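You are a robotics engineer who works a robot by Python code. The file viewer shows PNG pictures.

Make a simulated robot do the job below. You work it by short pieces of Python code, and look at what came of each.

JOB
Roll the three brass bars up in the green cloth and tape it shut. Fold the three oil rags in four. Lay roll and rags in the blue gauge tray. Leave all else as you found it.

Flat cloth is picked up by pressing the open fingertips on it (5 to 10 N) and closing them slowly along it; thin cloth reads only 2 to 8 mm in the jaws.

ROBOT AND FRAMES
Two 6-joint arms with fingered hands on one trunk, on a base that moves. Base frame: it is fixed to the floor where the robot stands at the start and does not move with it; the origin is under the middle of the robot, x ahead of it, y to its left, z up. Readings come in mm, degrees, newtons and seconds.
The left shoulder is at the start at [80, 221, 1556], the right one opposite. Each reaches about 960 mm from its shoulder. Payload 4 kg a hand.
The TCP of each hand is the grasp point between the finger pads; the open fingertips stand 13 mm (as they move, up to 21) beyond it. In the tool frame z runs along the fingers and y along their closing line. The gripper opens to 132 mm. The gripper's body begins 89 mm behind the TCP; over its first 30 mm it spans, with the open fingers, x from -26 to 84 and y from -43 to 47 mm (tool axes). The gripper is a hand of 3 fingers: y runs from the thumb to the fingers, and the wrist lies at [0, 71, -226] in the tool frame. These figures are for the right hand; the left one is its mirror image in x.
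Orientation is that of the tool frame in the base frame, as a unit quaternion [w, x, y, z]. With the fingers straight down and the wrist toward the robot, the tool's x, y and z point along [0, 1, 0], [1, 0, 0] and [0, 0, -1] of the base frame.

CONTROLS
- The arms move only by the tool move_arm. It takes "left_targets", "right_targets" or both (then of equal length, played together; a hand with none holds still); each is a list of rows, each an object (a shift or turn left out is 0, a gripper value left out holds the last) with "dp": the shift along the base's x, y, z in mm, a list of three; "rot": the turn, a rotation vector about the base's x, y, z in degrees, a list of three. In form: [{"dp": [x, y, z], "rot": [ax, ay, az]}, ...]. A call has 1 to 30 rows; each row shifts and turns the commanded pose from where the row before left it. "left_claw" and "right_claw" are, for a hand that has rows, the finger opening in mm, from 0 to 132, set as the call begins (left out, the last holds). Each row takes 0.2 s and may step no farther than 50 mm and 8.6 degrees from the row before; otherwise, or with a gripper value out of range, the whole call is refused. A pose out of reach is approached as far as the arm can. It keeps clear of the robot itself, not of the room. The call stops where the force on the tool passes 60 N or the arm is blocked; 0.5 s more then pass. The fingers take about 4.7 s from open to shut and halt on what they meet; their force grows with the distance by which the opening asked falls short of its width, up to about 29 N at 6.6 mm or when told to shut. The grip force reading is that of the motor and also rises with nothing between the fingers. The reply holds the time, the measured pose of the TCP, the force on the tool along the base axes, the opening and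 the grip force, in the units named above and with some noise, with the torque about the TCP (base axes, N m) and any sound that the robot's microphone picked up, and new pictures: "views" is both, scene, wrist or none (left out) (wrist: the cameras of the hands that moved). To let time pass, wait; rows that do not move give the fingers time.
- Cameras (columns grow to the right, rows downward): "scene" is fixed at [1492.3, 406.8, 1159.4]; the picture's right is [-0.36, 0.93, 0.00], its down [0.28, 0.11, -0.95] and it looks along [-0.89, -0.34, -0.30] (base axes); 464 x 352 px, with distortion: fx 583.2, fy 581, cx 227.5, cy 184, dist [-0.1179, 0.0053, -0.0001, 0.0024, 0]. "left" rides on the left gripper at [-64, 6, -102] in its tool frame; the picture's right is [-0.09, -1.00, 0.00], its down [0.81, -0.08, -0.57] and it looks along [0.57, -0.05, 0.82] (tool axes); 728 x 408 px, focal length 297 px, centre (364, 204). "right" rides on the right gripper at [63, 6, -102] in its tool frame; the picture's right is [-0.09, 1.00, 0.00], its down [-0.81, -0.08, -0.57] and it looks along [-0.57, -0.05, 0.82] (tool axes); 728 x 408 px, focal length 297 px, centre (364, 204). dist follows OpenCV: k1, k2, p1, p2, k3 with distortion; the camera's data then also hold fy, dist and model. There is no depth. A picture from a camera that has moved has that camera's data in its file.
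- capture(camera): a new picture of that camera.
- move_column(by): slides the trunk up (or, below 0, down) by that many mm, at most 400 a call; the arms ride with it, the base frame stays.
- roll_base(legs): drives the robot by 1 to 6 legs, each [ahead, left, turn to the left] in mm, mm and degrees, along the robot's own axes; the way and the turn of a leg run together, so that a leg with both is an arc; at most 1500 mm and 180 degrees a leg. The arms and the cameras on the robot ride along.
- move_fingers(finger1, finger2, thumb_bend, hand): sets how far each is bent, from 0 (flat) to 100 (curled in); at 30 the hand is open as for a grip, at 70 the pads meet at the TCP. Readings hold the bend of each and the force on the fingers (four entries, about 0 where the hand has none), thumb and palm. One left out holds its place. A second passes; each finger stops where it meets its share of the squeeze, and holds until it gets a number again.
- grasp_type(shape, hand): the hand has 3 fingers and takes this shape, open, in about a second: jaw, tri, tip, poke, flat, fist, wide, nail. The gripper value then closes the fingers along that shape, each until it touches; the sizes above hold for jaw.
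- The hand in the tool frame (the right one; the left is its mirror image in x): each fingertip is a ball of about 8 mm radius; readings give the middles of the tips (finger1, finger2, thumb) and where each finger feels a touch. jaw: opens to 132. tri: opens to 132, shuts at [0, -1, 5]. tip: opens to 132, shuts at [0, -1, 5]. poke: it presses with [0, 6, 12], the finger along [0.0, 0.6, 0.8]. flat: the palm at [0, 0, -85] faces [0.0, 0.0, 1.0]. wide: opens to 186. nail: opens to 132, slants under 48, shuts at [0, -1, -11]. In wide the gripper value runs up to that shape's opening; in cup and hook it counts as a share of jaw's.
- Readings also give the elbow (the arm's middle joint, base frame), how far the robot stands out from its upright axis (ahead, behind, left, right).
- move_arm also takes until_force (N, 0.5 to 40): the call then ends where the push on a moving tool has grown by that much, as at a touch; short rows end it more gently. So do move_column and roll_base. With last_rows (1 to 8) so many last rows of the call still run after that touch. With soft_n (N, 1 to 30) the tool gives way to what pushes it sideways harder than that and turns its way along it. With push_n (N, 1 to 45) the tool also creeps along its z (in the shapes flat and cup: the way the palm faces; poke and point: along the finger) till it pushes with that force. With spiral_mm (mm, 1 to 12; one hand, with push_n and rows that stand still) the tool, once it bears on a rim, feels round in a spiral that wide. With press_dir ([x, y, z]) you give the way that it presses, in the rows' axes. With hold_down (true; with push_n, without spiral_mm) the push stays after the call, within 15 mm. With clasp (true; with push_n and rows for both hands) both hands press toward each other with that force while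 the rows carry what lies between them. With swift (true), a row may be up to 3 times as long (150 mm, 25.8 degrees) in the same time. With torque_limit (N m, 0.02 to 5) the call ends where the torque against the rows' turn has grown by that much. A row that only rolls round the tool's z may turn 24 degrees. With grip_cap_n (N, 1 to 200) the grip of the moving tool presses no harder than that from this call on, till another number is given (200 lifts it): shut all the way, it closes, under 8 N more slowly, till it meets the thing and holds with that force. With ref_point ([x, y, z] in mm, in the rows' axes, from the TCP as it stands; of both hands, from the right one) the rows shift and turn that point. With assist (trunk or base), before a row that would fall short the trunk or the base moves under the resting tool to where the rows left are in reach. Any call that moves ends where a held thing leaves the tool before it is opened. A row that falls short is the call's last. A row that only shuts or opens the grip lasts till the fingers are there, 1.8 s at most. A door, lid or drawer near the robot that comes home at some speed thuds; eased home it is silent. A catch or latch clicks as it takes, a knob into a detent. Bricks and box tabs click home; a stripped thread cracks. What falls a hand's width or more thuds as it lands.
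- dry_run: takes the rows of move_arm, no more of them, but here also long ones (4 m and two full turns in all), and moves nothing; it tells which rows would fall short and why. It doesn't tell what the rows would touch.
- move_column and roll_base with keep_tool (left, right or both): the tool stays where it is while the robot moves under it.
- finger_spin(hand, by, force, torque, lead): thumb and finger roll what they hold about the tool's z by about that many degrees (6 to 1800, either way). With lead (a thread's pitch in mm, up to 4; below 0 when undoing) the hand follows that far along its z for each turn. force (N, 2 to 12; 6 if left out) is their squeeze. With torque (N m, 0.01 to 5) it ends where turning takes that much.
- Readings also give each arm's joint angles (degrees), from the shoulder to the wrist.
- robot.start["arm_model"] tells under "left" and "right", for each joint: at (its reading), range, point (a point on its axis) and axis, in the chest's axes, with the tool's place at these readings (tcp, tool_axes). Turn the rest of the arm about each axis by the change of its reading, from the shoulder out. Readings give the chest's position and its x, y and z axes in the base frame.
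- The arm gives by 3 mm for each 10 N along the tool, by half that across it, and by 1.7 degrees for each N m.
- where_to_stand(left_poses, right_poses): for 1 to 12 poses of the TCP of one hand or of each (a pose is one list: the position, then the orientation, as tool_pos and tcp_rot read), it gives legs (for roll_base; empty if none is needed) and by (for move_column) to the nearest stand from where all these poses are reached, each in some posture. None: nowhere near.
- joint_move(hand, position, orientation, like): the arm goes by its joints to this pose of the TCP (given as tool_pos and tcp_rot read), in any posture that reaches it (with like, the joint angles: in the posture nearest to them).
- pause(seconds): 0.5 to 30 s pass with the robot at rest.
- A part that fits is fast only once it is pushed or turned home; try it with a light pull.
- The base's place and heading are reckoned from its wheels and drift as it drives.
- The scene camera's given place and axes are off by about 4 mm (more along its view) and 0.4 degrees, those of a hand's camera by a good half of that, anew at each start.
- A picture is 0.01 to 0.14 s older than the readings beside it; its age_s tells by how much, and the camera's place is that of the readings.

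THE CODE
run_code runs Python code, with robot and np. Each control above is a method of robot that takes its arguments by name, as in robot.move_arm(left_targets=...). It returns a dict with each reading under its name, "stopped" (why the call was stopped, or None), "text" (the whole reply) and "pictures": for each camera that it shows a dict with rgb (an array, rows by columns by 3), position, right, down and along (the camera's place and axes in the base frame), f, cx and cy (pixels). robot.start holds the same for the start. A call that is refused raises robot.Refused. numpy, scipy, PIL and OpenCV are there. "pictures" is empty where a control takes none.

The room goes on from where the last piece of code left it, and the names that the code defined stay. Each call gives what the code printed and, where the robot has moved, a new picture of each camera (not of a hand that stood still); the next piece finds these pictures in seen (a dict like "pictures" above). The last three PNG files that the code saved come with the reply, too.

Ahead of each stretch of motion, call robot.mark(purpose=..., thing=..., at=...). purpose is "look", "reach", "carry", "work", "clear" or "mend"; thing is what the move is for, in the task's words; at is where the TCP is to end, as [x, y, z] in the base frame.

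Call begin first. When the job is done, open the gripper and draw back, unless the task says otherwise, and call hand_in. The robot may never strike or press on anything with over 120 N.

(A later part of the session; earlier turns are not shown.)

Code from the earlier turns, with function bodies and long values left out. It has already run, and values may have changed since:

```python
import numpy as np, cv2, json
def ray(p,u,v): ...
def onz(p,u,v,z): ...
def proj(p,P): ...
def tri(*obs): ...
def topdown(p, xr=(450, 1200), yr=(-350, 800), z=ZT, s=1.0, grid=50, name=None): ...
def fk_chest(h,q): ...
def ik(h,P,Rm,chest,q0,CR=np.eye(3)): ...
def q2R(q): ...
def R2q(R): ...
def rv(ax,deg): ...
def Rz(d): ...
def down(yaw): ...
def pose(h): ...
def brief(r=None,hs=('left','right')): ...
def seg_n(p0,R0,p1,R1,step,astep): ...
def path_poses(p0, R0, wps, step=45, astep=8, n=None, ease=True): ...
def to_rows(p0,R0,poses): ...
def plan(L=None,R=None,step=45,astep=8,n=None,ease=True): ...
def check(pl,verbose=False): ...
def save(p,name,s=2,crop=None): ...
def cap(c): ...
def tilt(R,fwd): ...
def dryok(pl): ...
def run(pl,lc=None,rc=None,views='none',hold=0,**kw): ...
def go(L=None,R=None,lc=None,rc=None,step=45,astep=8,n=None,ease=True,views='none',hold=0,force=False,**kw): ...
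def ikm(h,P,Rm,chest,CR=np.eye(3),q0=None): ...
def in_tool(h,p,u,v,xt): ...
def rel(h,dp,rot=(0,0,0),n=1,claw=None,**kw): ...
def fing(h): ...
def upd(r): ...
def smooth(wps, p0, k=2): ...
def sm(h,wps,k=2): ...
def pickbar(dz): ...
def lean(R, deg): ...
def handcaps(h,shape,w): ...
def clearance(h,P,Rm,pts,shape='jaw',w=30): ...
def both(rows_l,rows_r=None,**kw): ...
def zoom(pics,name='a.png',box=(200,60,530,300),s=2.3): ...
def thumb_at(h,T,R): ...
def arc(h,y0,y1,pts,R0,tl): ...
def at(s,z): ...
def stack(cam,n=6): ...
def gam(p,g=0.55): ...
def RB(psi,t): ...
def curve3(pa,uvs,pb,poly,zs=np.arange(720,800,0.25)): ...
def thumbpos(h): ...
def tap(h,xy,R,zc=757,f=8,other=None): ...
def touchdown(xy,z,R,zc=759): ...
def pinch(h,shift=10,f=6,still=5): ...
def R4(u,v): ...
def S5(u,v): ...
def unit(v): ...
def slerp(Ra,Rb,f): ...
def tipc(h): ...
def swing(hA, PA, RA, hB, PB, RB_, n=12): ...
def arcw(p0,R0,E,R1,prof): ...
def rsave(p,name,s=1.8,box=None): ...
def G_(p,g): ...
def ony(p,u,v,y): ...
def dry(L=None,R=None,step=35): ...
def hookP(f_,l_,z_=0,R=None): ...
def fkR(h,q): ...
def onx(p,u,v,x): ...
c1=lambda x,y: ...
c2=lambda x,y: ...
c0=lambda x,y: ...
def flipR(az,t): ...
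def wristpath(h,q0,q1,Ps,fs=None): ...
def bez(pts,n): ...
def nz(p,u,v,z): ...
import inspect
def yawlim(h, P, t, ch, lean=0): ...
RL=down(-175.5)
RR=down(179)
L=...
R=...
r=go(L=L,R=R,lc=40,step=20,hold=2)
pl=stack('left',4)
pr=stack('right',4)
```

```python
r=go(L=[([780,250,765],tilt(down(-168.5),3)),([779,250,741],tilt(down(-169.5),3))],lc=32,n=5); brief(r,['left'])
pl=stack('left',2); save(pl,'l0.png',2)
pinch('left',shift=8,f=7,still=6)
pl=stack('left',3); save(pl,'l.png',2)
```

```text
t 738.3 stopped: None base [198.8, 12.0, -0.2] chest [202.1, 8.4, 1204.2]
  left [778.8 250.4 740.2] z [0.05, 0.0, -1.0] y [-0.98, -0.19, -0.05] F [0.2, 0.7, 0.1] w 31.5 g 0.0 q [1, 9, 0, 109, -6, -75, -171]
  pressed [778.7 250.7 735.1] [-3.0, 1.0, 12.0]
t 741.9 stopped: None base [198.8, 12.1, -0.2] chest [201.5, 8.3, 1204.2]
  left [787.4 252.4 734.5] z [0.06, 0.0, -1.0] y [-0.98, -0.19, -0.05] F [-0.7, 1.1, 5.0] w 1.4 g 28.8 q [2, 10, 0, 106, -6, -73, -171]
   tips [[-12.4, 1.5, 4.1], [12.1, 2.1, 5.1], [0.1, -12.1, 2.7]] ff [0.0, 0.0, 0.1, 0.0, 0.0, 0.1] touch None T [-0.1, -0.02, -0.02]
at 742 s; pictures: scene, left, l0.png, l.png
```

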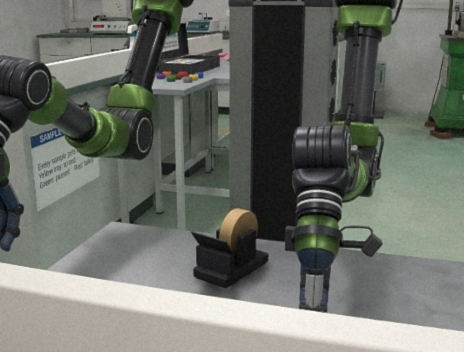

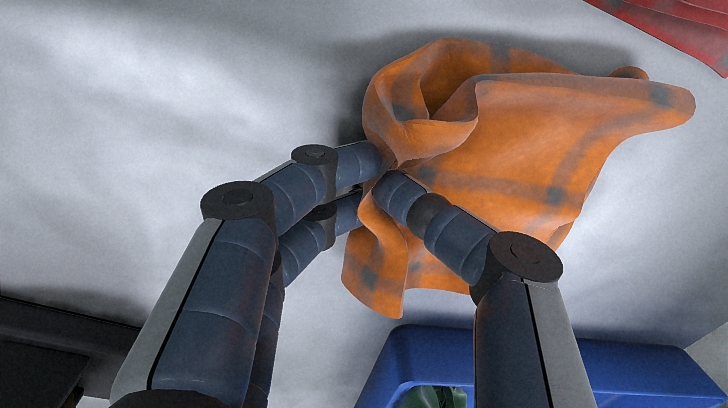

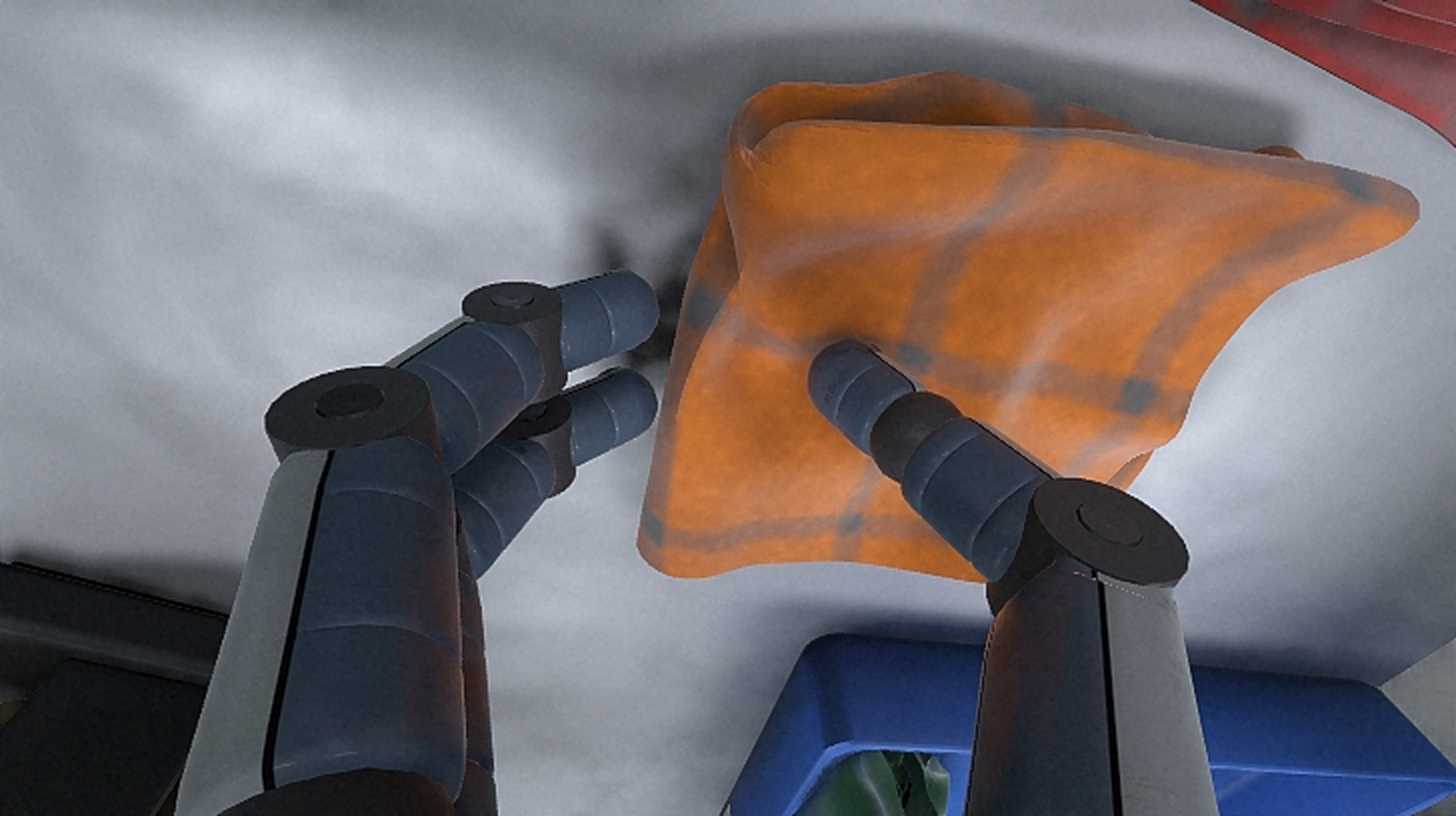

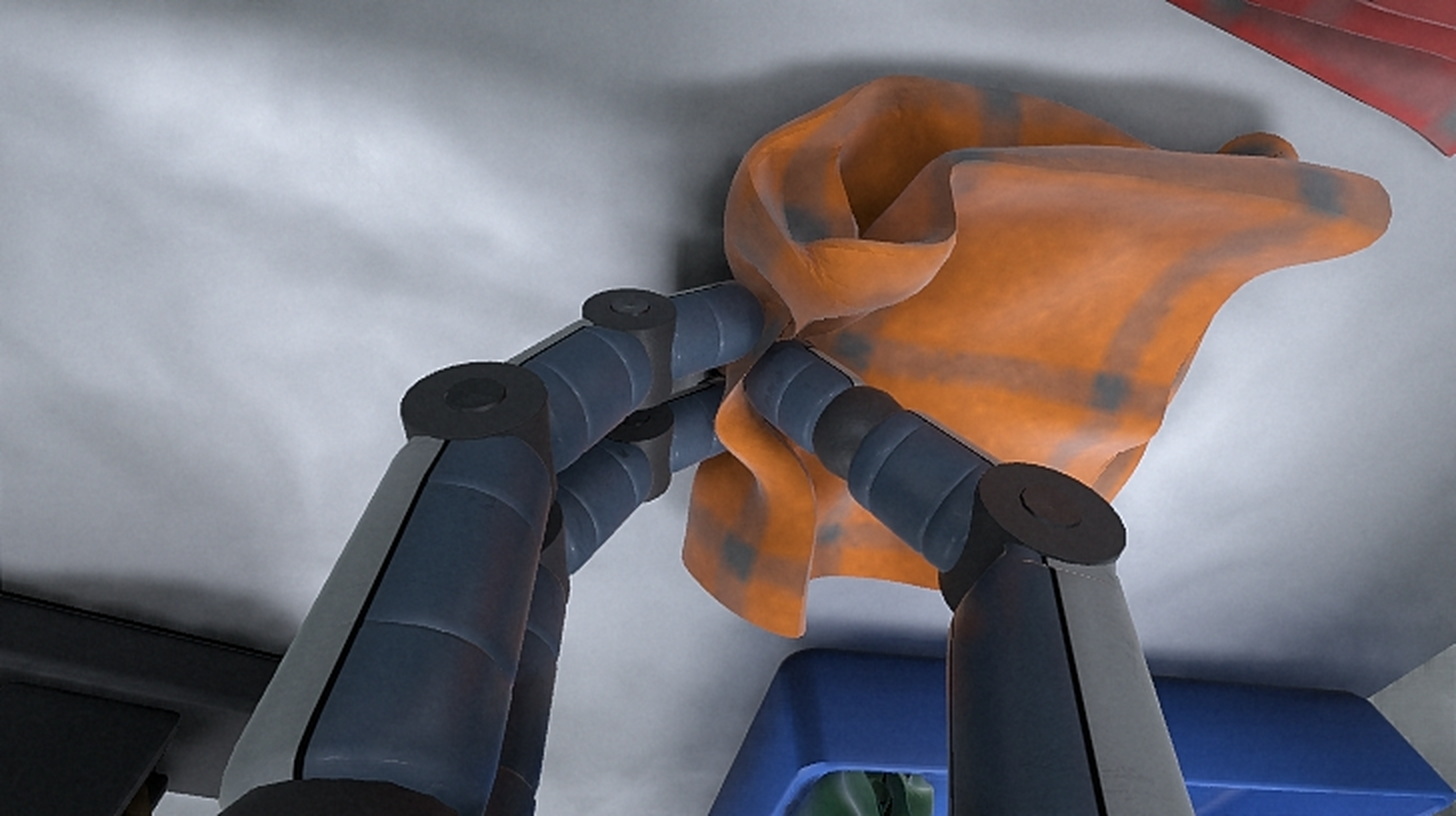

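```python
robot.mark(purpose='carry',thing='orange oil rag',at=[900,190,895])
L=[([797,253,770],tilt(down(-168),4)),([820,252,820],tilt(down(-167),6)),([852,240,868],tilt(down(-168),8)),([900,195,895],tilt(down(-171),10))]
r=go(L=L,step=22,hold=2); brief(r,['left'])
pl=stack('left',3); pr=stack('right',3); ps=stack('scene',4)
save(pl,'l.png',2); save(ps,'s.png',5,crop=(200,170,380,330))
```

```text
>> ['left_mean force: [0.39, 1.06, -0.71]', 'right_mean force: [0.14, -0.15, 0.17]']
t 744.8 stopped: None base [198.8, 12.0, -0.2] chest [202.7, 8.2, 1204.2]
  left [899.9 194.5 892.5] z [0.17, 0.0, -0.99] y [-0.97, -0.15, -0.17] F [0.1, 1.1, -0.6] w 0.5 g 28.8 q [-5, 32, 0, 100, -10, -82, -169]
at 746 s; pictures: scene, left, l.png, s.png
```

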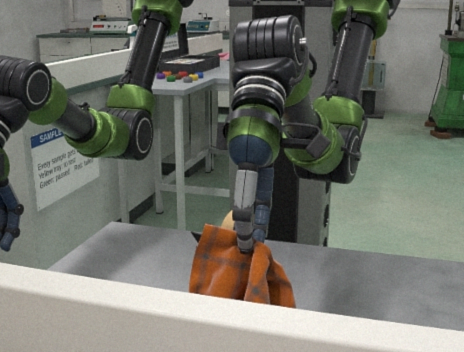

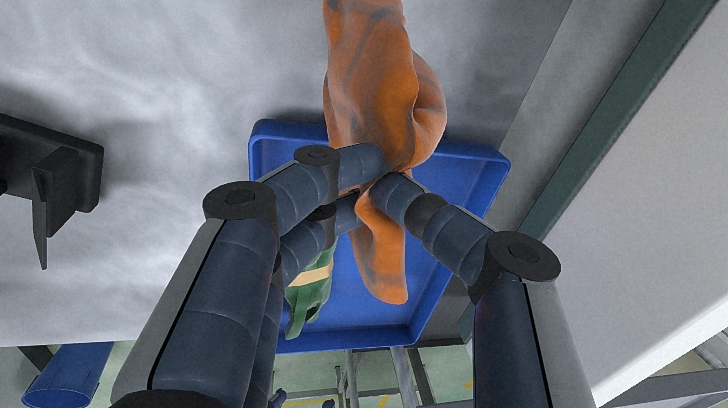

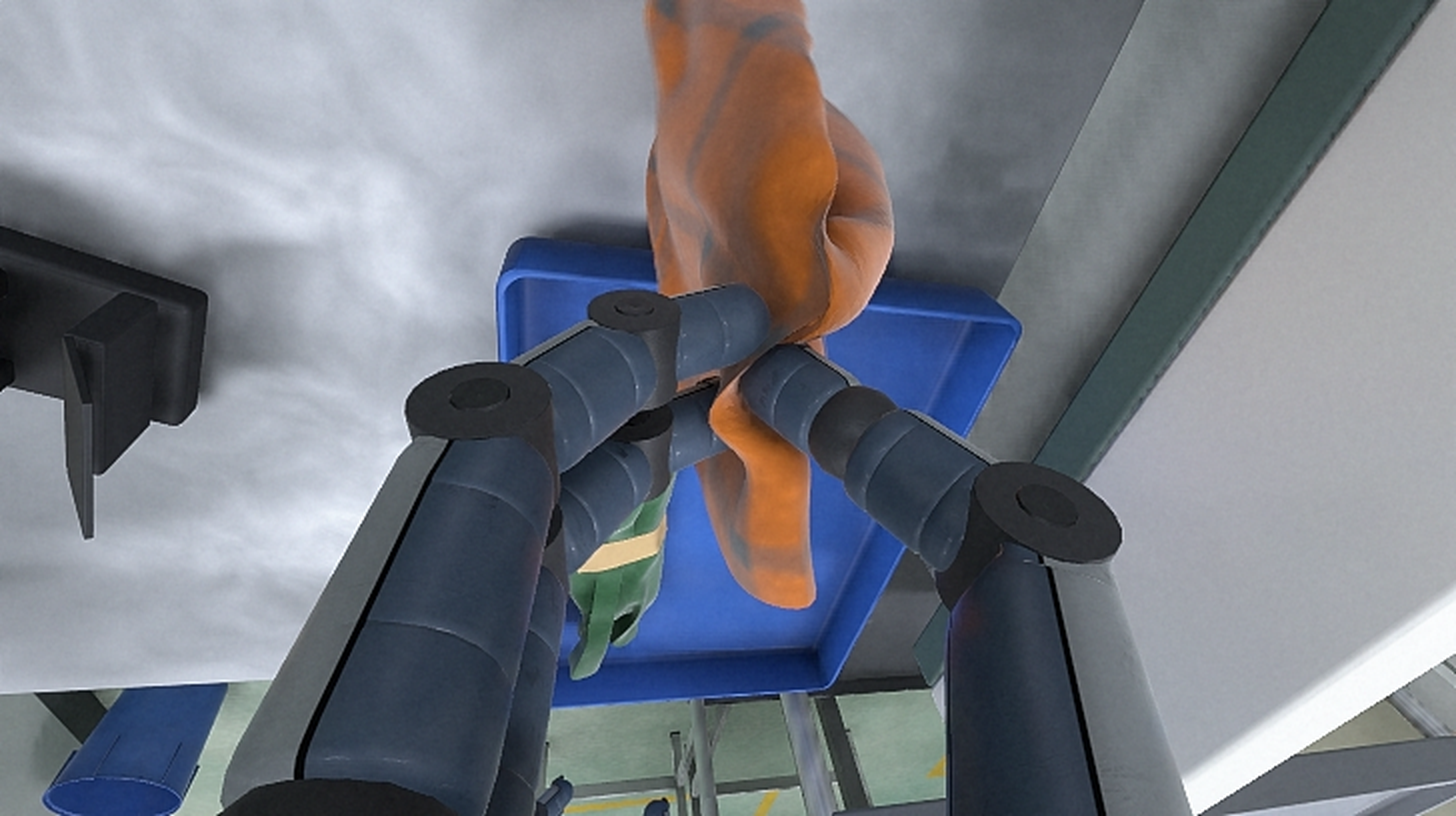

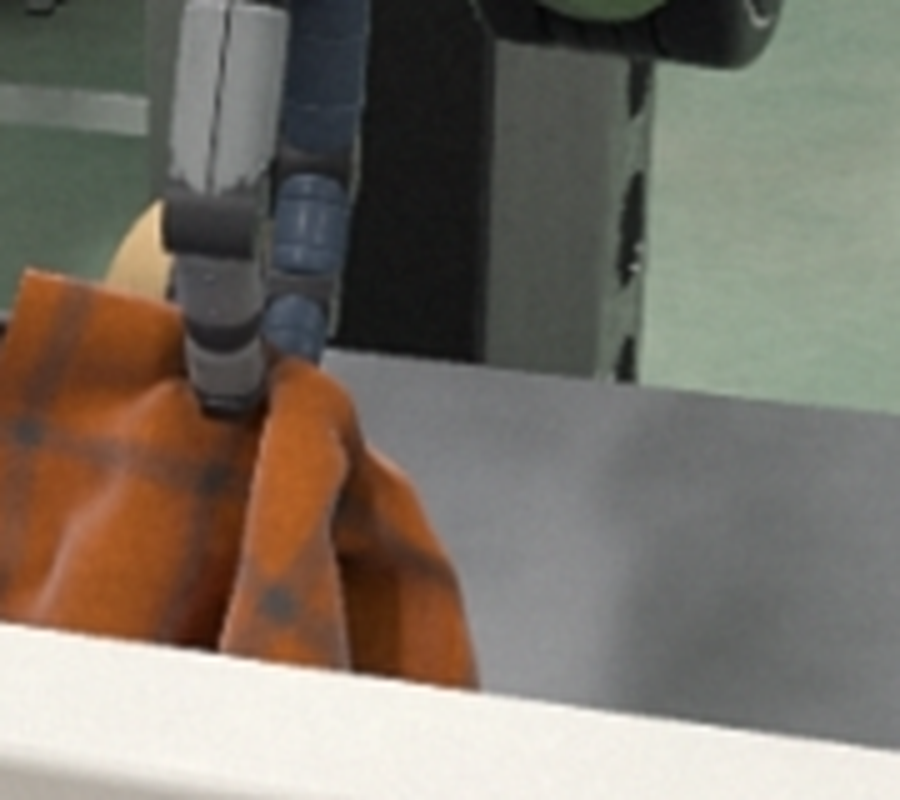

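```python
robot.mark(purpose='carry',thing='orange oil rag',at=[1045,-18,888])
L=[([960,120,900],tilt(down(-174),12)),([1020,35,897],tilt(down(-176),14)),([1045,-18,888],tilt(down(-176),15))]
r=go(L=L,step=26,hold=3); brief(r,['left'])
pl=stack('left',3); pr=stack('right',4); ps=stack('scene',4)
save(pl,'l.png',2); rsave(pr,'r.png',3,(120,130,480,408))
```

```text
>> ['left_mean force: [0.43, 1.2, -0.93]', 'right_mean force: [0.12, -0.19, 0.13]']
t 749.3 stopped: None base [198.8, 12.0, -0.2] chest [203.2, 7.5, 1204.2]
  left [1045.1  -19.1  888. ] z [0.26, 0.0, -0.97] y [-0.96, -0.07, -0.25] F [0.5, 1.3, -1.0] w 0.5 g 28.9 q [-21, 60, 0, 44, -25, -54, -148]
at 750 s; pictures: scene, left, l.png, r.png
```

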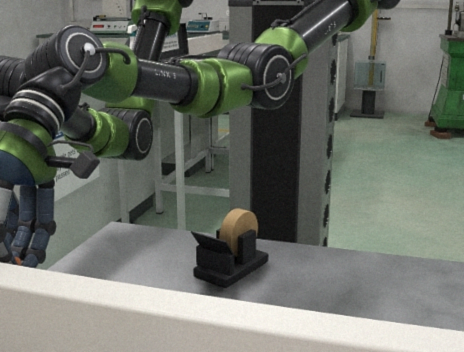

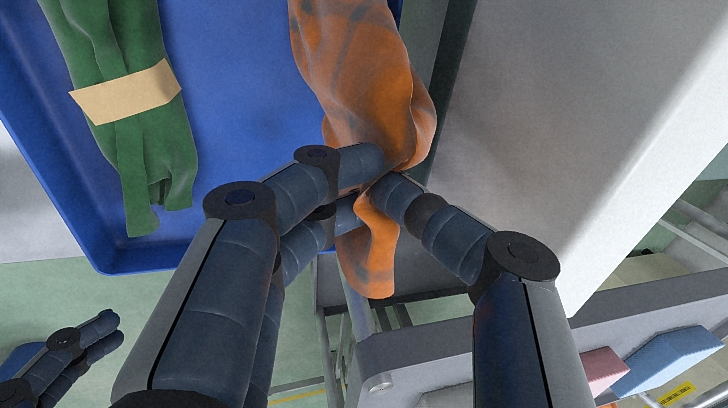

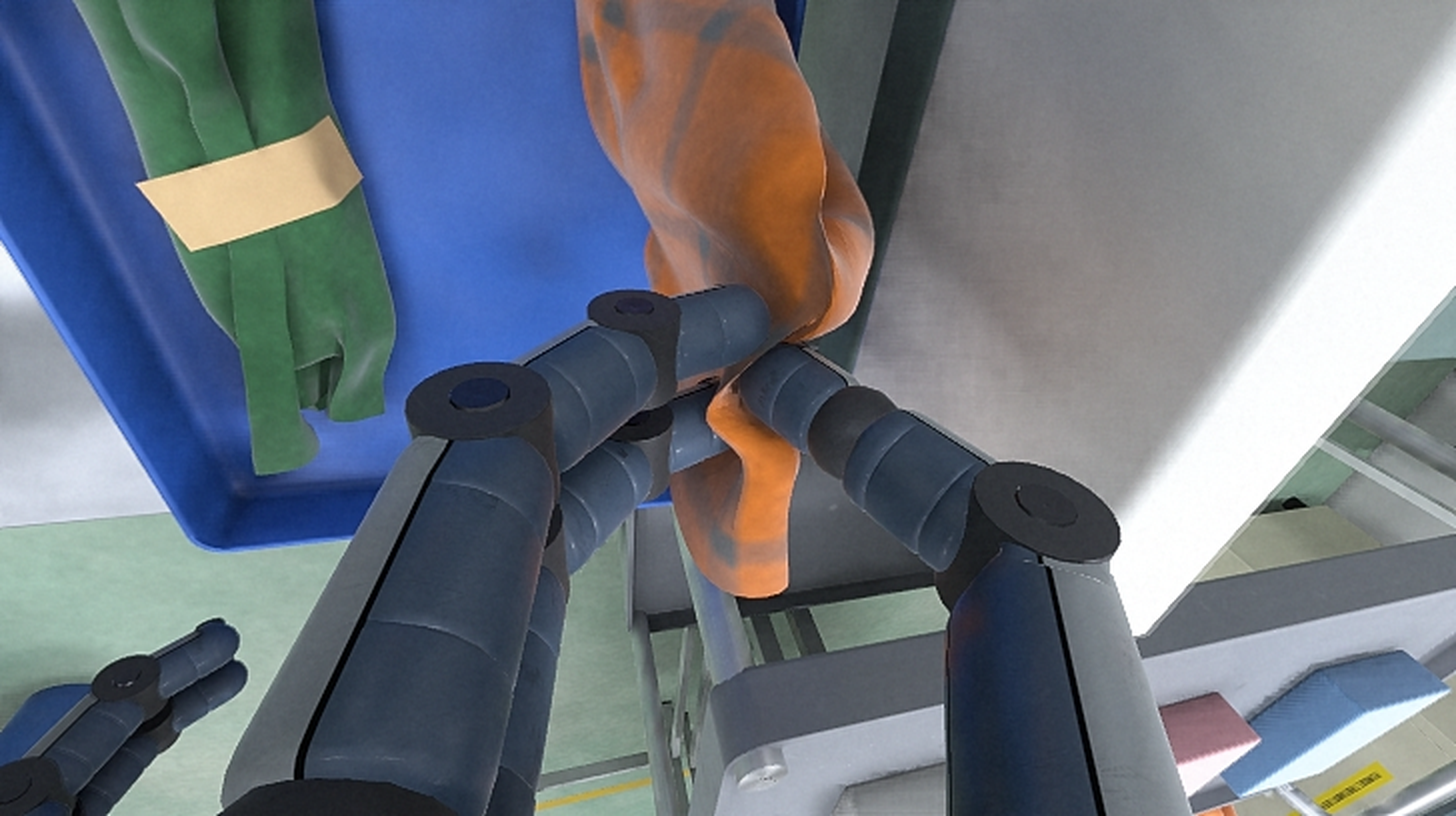

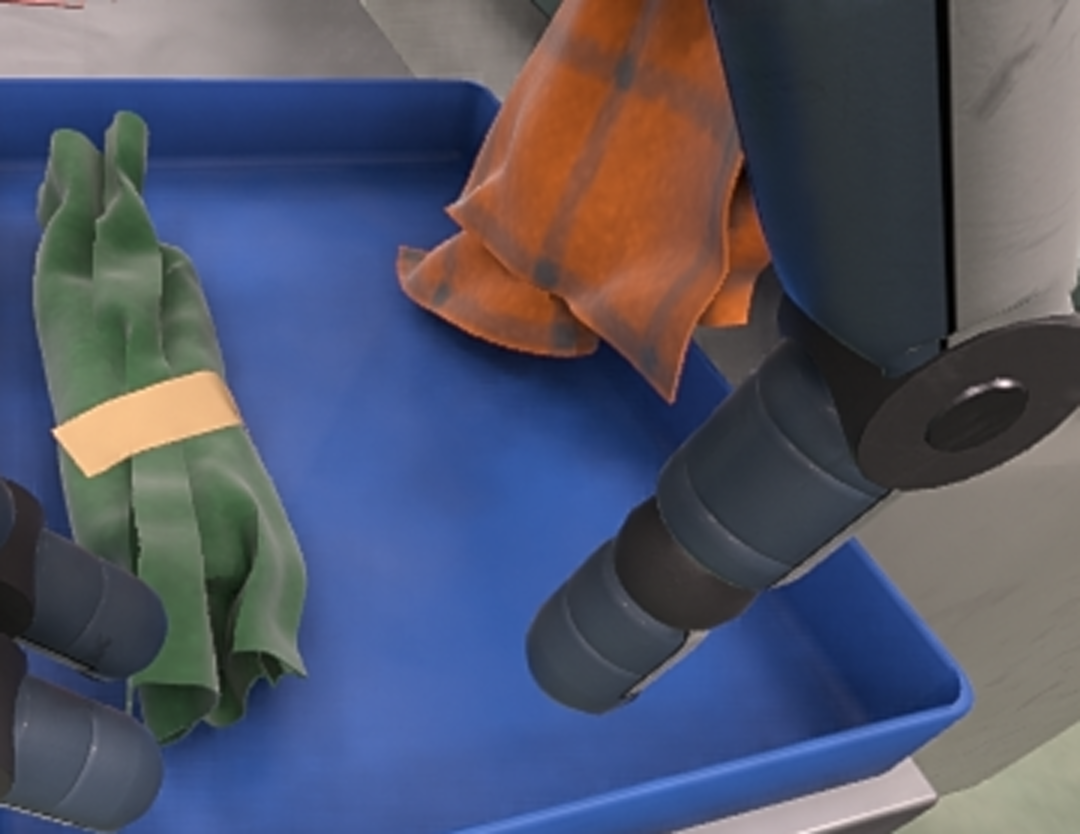

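```python
def rpix(u,v,box=(120,130,480,408),s=3): return (box[2]-u/s-0.5, box[3]-v/s-0.5)
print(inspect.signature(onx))
for nm,(u_,v_) in dict(outerA=(450,210),outerB=(670,400),innerA=(400,250),innerB=(595,350),innerlow=(520,352),topB=(748,325),cross1=(545,272),cross2=(625,70)).items():
    uv=rpix(u_,v_)
    print(nm,[np.round(onx(pr,*uv,x)).tolist() for x in (1010,1030,1050)])
pr=stack('right',8)
rsave(pr,'r.png',7,(200,250,370,408))
```

```text
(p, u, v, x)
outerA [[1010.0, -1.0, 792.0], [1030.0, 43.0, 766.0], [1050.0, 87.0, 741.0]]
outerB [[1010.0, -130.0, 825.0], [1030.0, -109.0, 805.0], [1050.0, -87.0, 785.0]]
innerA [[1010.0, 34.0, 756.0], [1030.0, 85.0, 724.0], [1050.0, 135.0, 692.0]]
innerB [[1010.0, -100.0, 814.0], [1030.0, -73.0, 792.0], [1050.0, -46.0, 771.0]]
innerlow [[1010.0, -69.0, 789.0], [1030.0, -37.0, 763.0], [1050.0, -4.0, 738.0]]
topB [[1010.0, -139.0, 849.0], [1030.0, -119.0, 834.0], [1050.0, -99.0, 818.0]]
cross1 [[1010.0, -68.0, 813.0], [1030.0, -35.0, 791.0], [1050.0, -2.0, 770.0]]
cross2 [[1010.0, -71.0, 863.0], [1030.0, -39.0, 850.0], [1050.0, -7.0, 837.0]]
at 750 s; pictures: r.png
```

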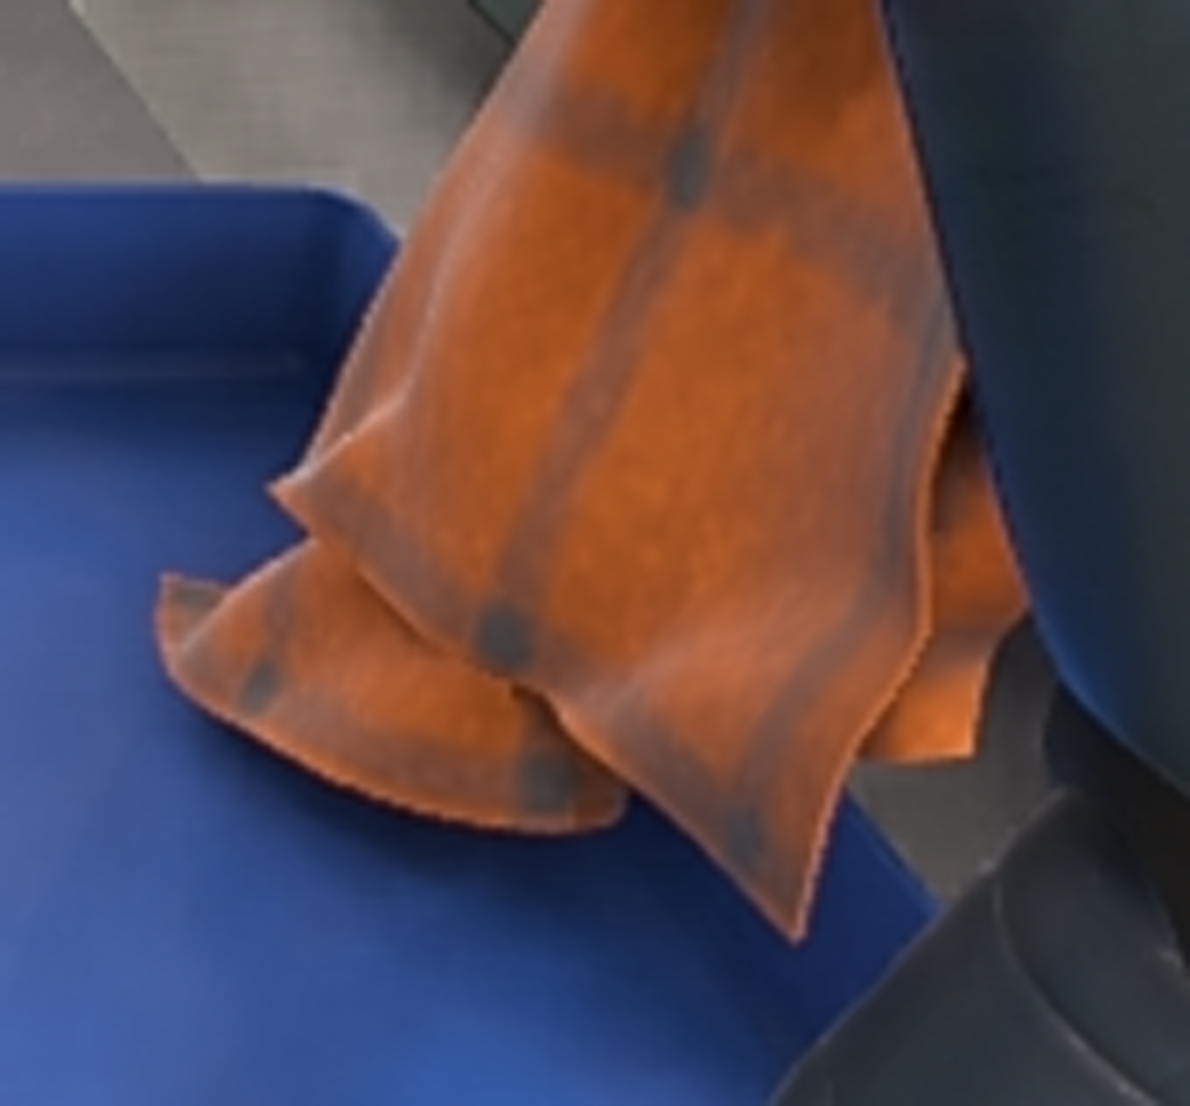

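```python
robot.mark(purpose='mend',thing='orange oil rag',at=[880,215,985])
L=[([1030,0,930],tilt(down(-176),15)),([975,80,975],tilt(down(-174),15)),([915,170,988],tilt(down(-170),15)),([880,215,988],tilt(down(-167),15))]
R=[([900,-150,860],rv([1,0,0],10)@tilt(down(173),8)),([860,-40,900],rv([1,0,0],32)@tilt(down(176),10))]
print(dry(L,R))
r=go(L=L,R=R,step=26,hold=4); brief(r)
pl=stack('left',3); pr=stack('right',4); ps=stack('scene',6)
save(pl,'l.png',2); rsave(pr,'r.png',2); save(ps,'s.png',5,crop=(190,130,390,320))
```

```text
(11, [])
  >> ['left_mean force: [0.59, 0.85, -0.81]', 'right_mean force: [-1.45, 0.02, 0.61]']
t 754.0 stopped: None base [198.8, 12.0, -0.2] chest [202.5, 8.4, 1204.2]
  left [878.9 216.6 988.7] z [0.26, -0.0, -0.97] y [-0.94, -0.22, -0.25] F [0.8, 0.7, -0.8] w 0.5 g 29.2 q [-3, 36, 0, 110, -11, -93, -168]
  right [859.7 -39.6 899.9] z [0.17, 0.52, -0.84] y [-0.98, 0.15, -0.11] F [-1.5, 0.0, 0.7] w 51.1 g 0.1 q [-8, 26, 0, 106, 11, -78, -149]
at 756 s; pictures: scene, right, left, l.png, r.png, s.png
```

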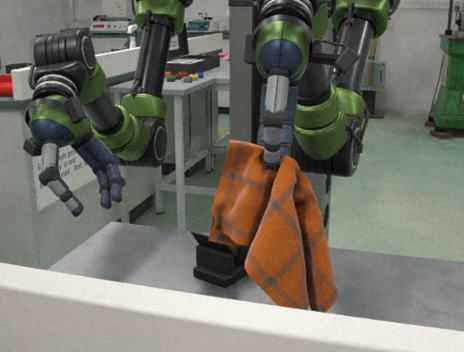

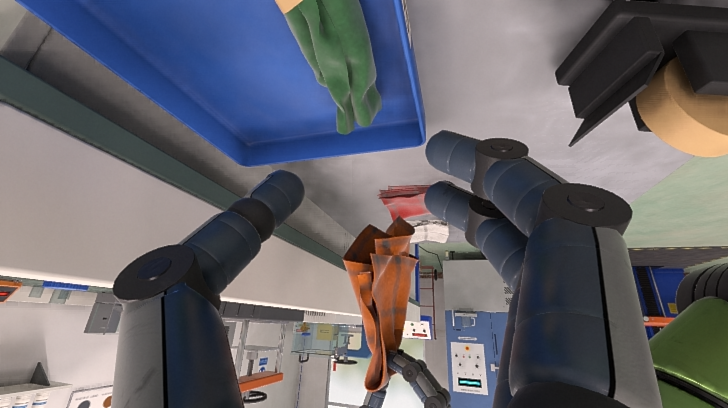

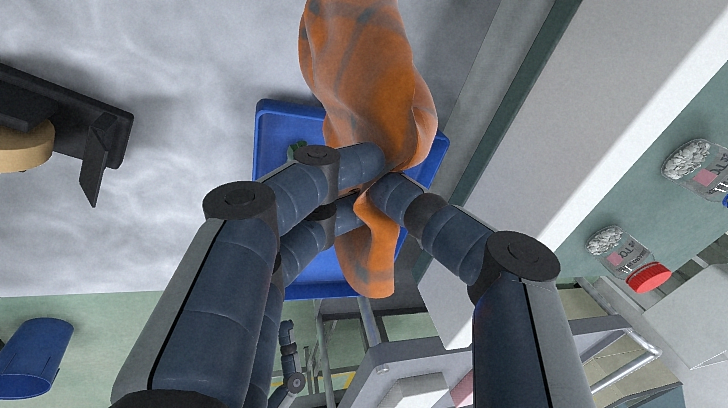

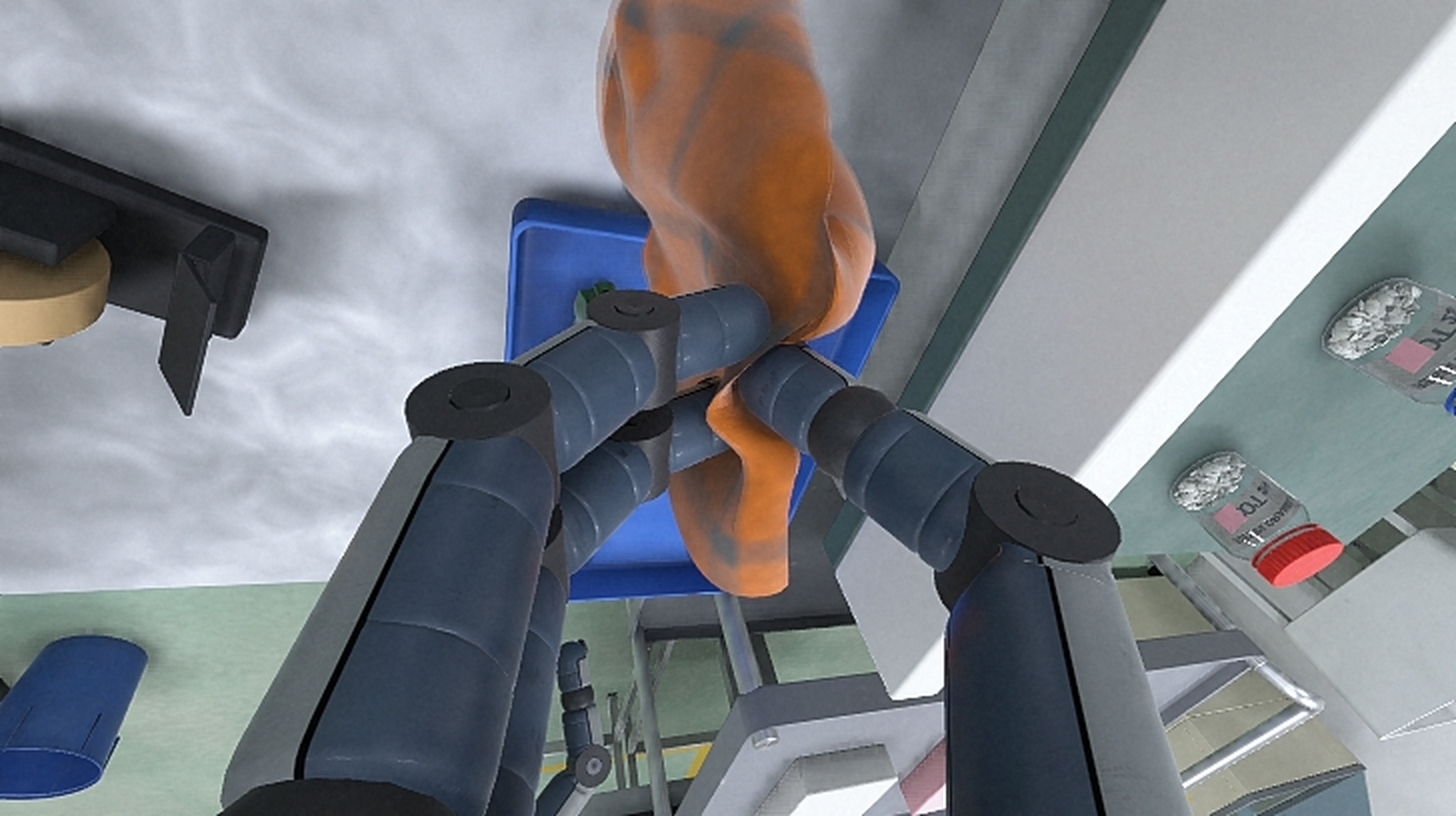

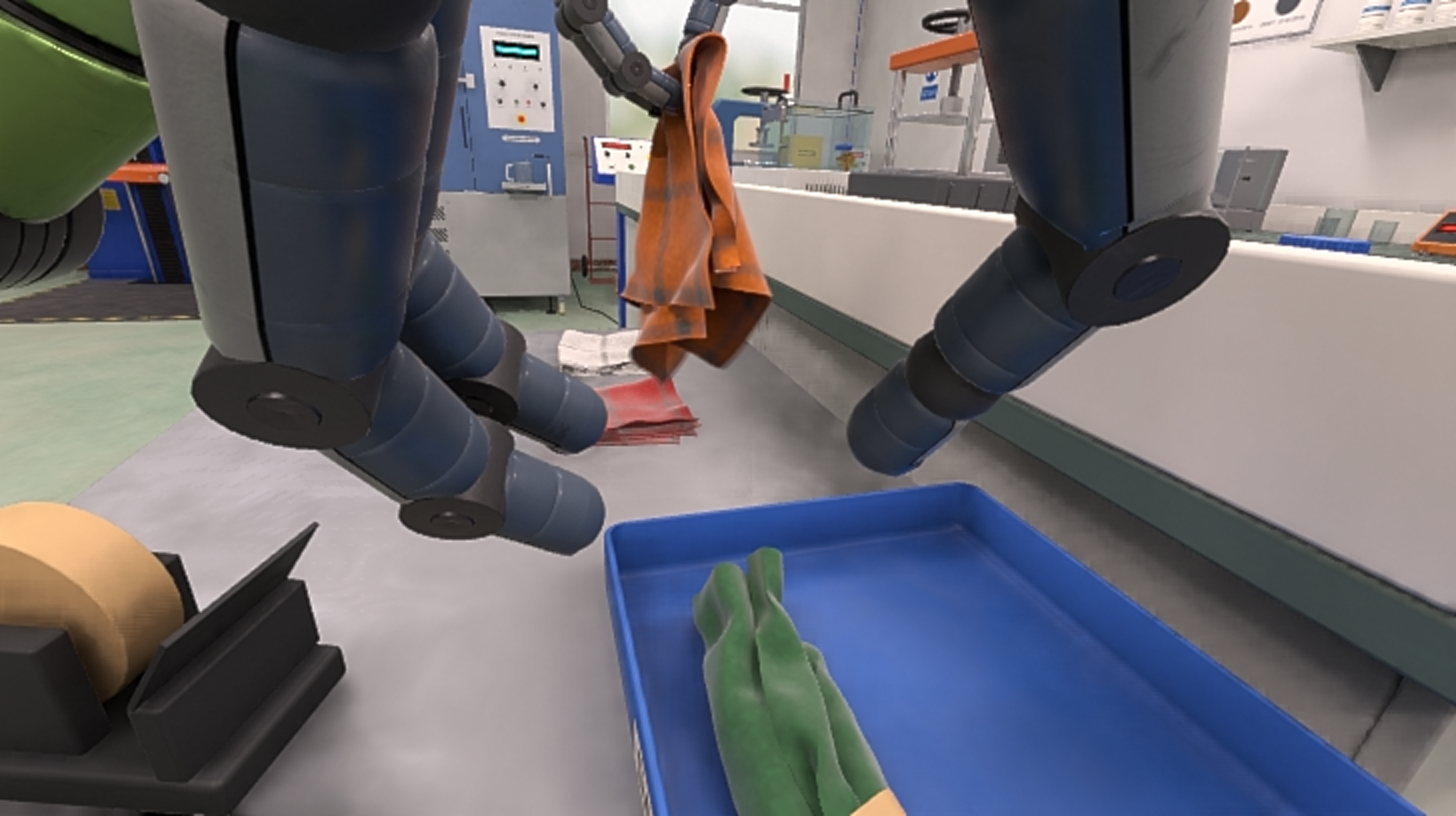

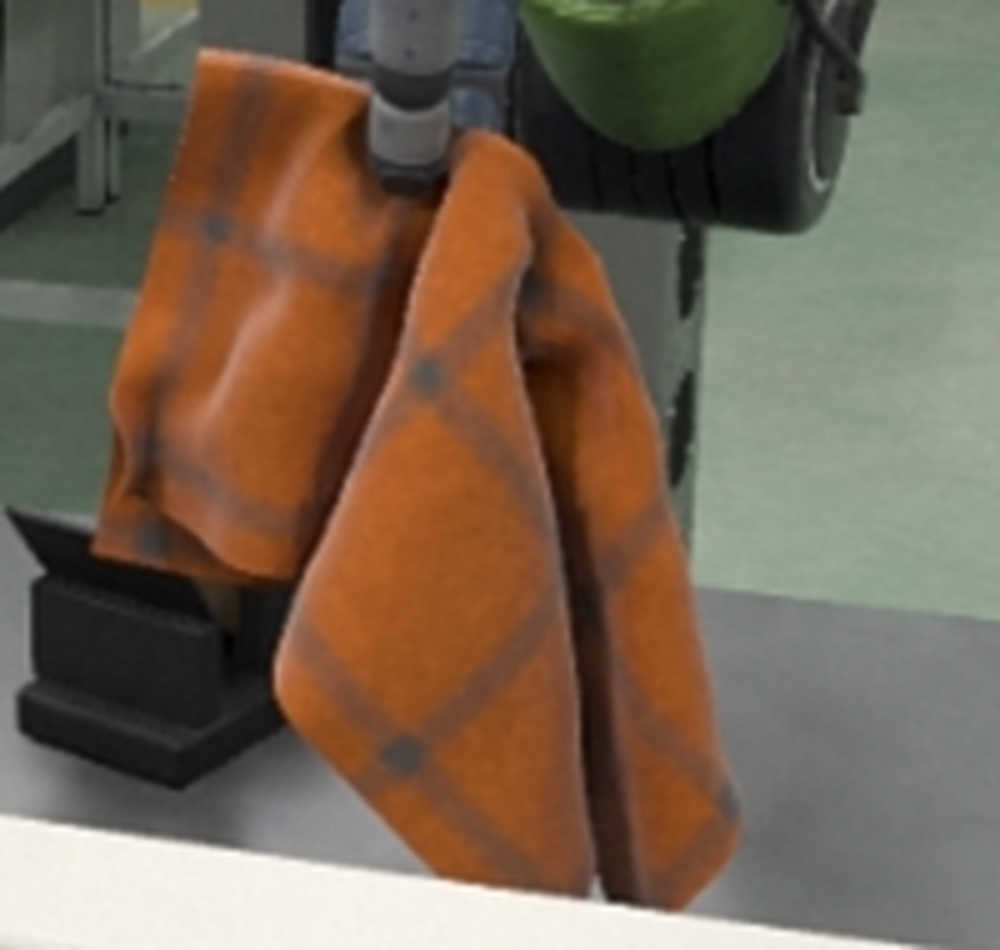

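```python
robot.mark(purpose='mend',thing='orange oil rag',at=[737,635,989])
r=upd(robot.roll_base(legs=[[-143,418,0]])); brief(r)
print([l for l in r['text'].split('\n') if not any(l.startswith(k) for k in robot.start.keys())])
pr=stack('right',4); rsave(pr,'r.png',5,(290,170,470,408))
```

```text
t 758.4 stopped: None base [54.9, 422.7, -0.8] chest [58.0, 420.7, 1204.2]
  left [736.  625.3 988.8] z [0.26, -0.0, -0.97] y [-0.94, -0.22, -0.25] F [0.8, 1.1, -0.8] w 0.5 g 29.1 q [-3, 36, 0, 110, -11, -93, -168]
  right [715.7 369.6 899.6] z [0.17, 0.52, -0.84] y [-0.98, 0.15, -0.1] F [-1.6, 0.0, 0.4] w 51.1 g 0.0 q [-8, 26, 0, 106, 11, -78, -149]
[]
at 759 s; pictures: scene, right, left, r.png
```

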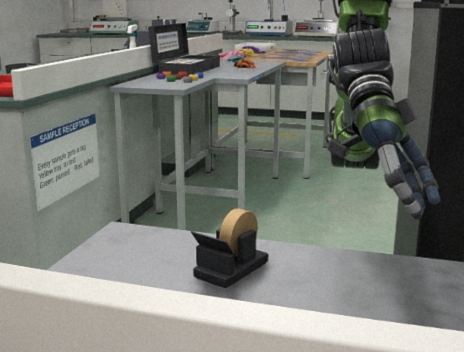

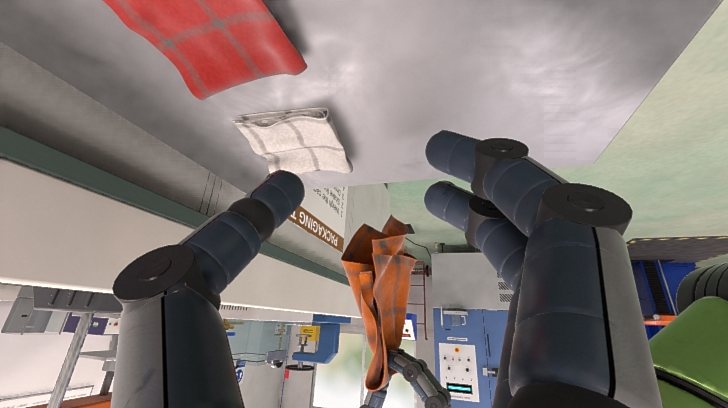

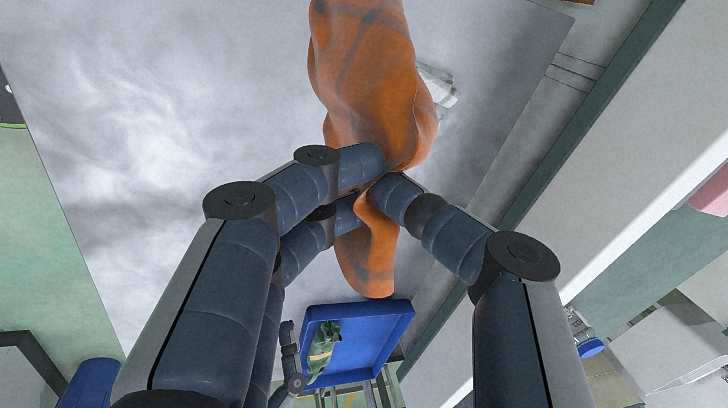

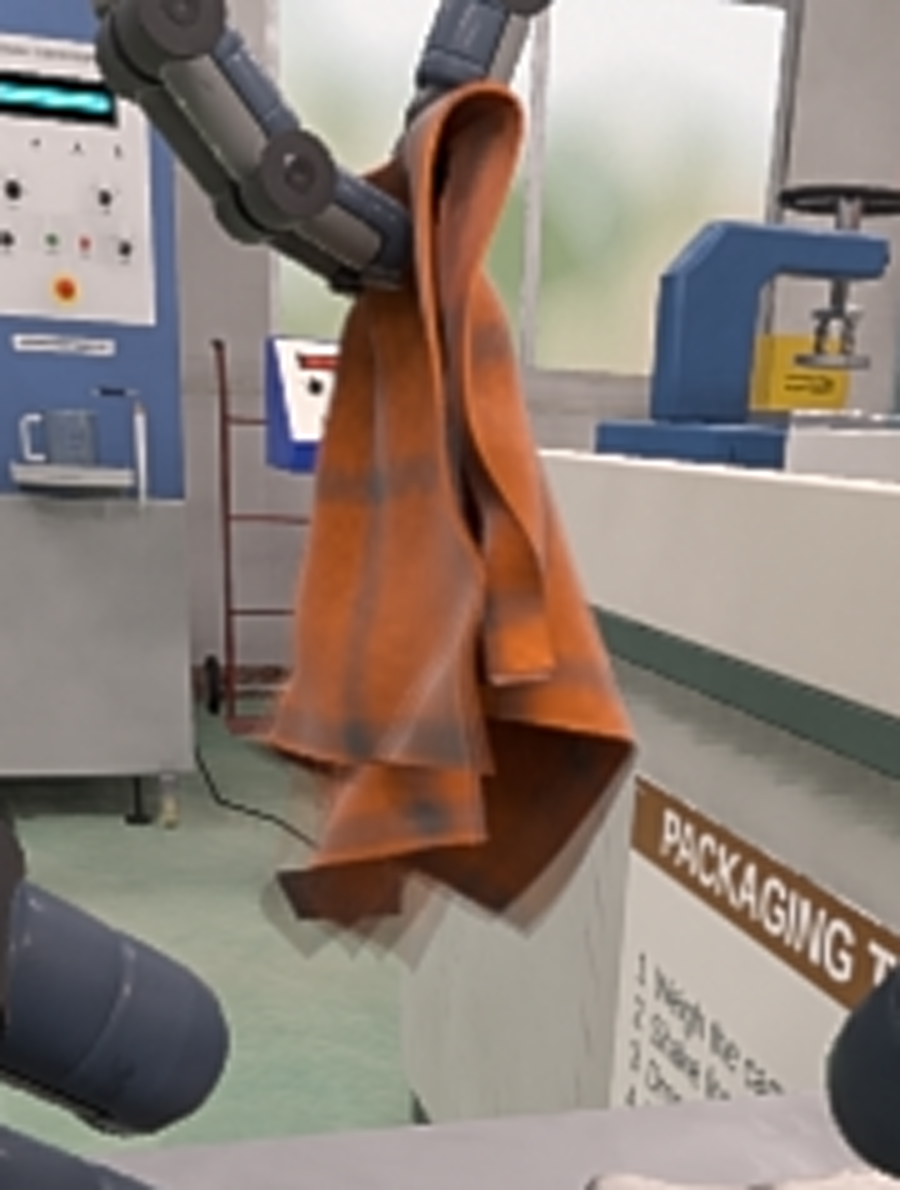

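```python
robot.mark(purpose='mend',thing='orange oil rag',at=[752,450,768])
L=[([670,550,985],tilt(down(-176),13)),([600,480,965],tilt(down(178),10)),([585,462,938],tilt(down(175),8))]
R=[([690,320,880],rv([1,0,0],24)@tilt(down(175),7)),([640,275,835],rv([1,0,0],14)@tilt(down(175),4))]
print(dry(L,R))
r=go(L=L,R=R,step=24,hold=3); brief(r)
pr=stack('right',2); rsave(pr,'r0.png',2)
```

```text
(8, [])
  >> ['left_mean force: [0.51, 0.98, -0.61]', 'right_mean force: [-0.48, 0.27, 0.36]']
t 762.8 stopped: None base [54.7, 423.1, -0.8] chest [56.5, 422.3, 1204.2]
  left [583.7 463.5 938.7] z [0.14, 0.0, -0.99] y [-0.99, 0.09, -0.14] F [0.5, 1.0, -0.7] w 0.5 g 28.8 q [-26, 23, 0, 127, -17, -104, -170]
  right [638.8 276.2 836. ] z [0.07, 0.24, -0.97] y [-0.99, 0.1, -0.05] F [-0.5, 0.1, 0.3] w 51.1 g 0.0 q [-4, 16, 0, 116, 4, -87, -164]
at 763 s; pictures: scene, right, left, r0.png
```

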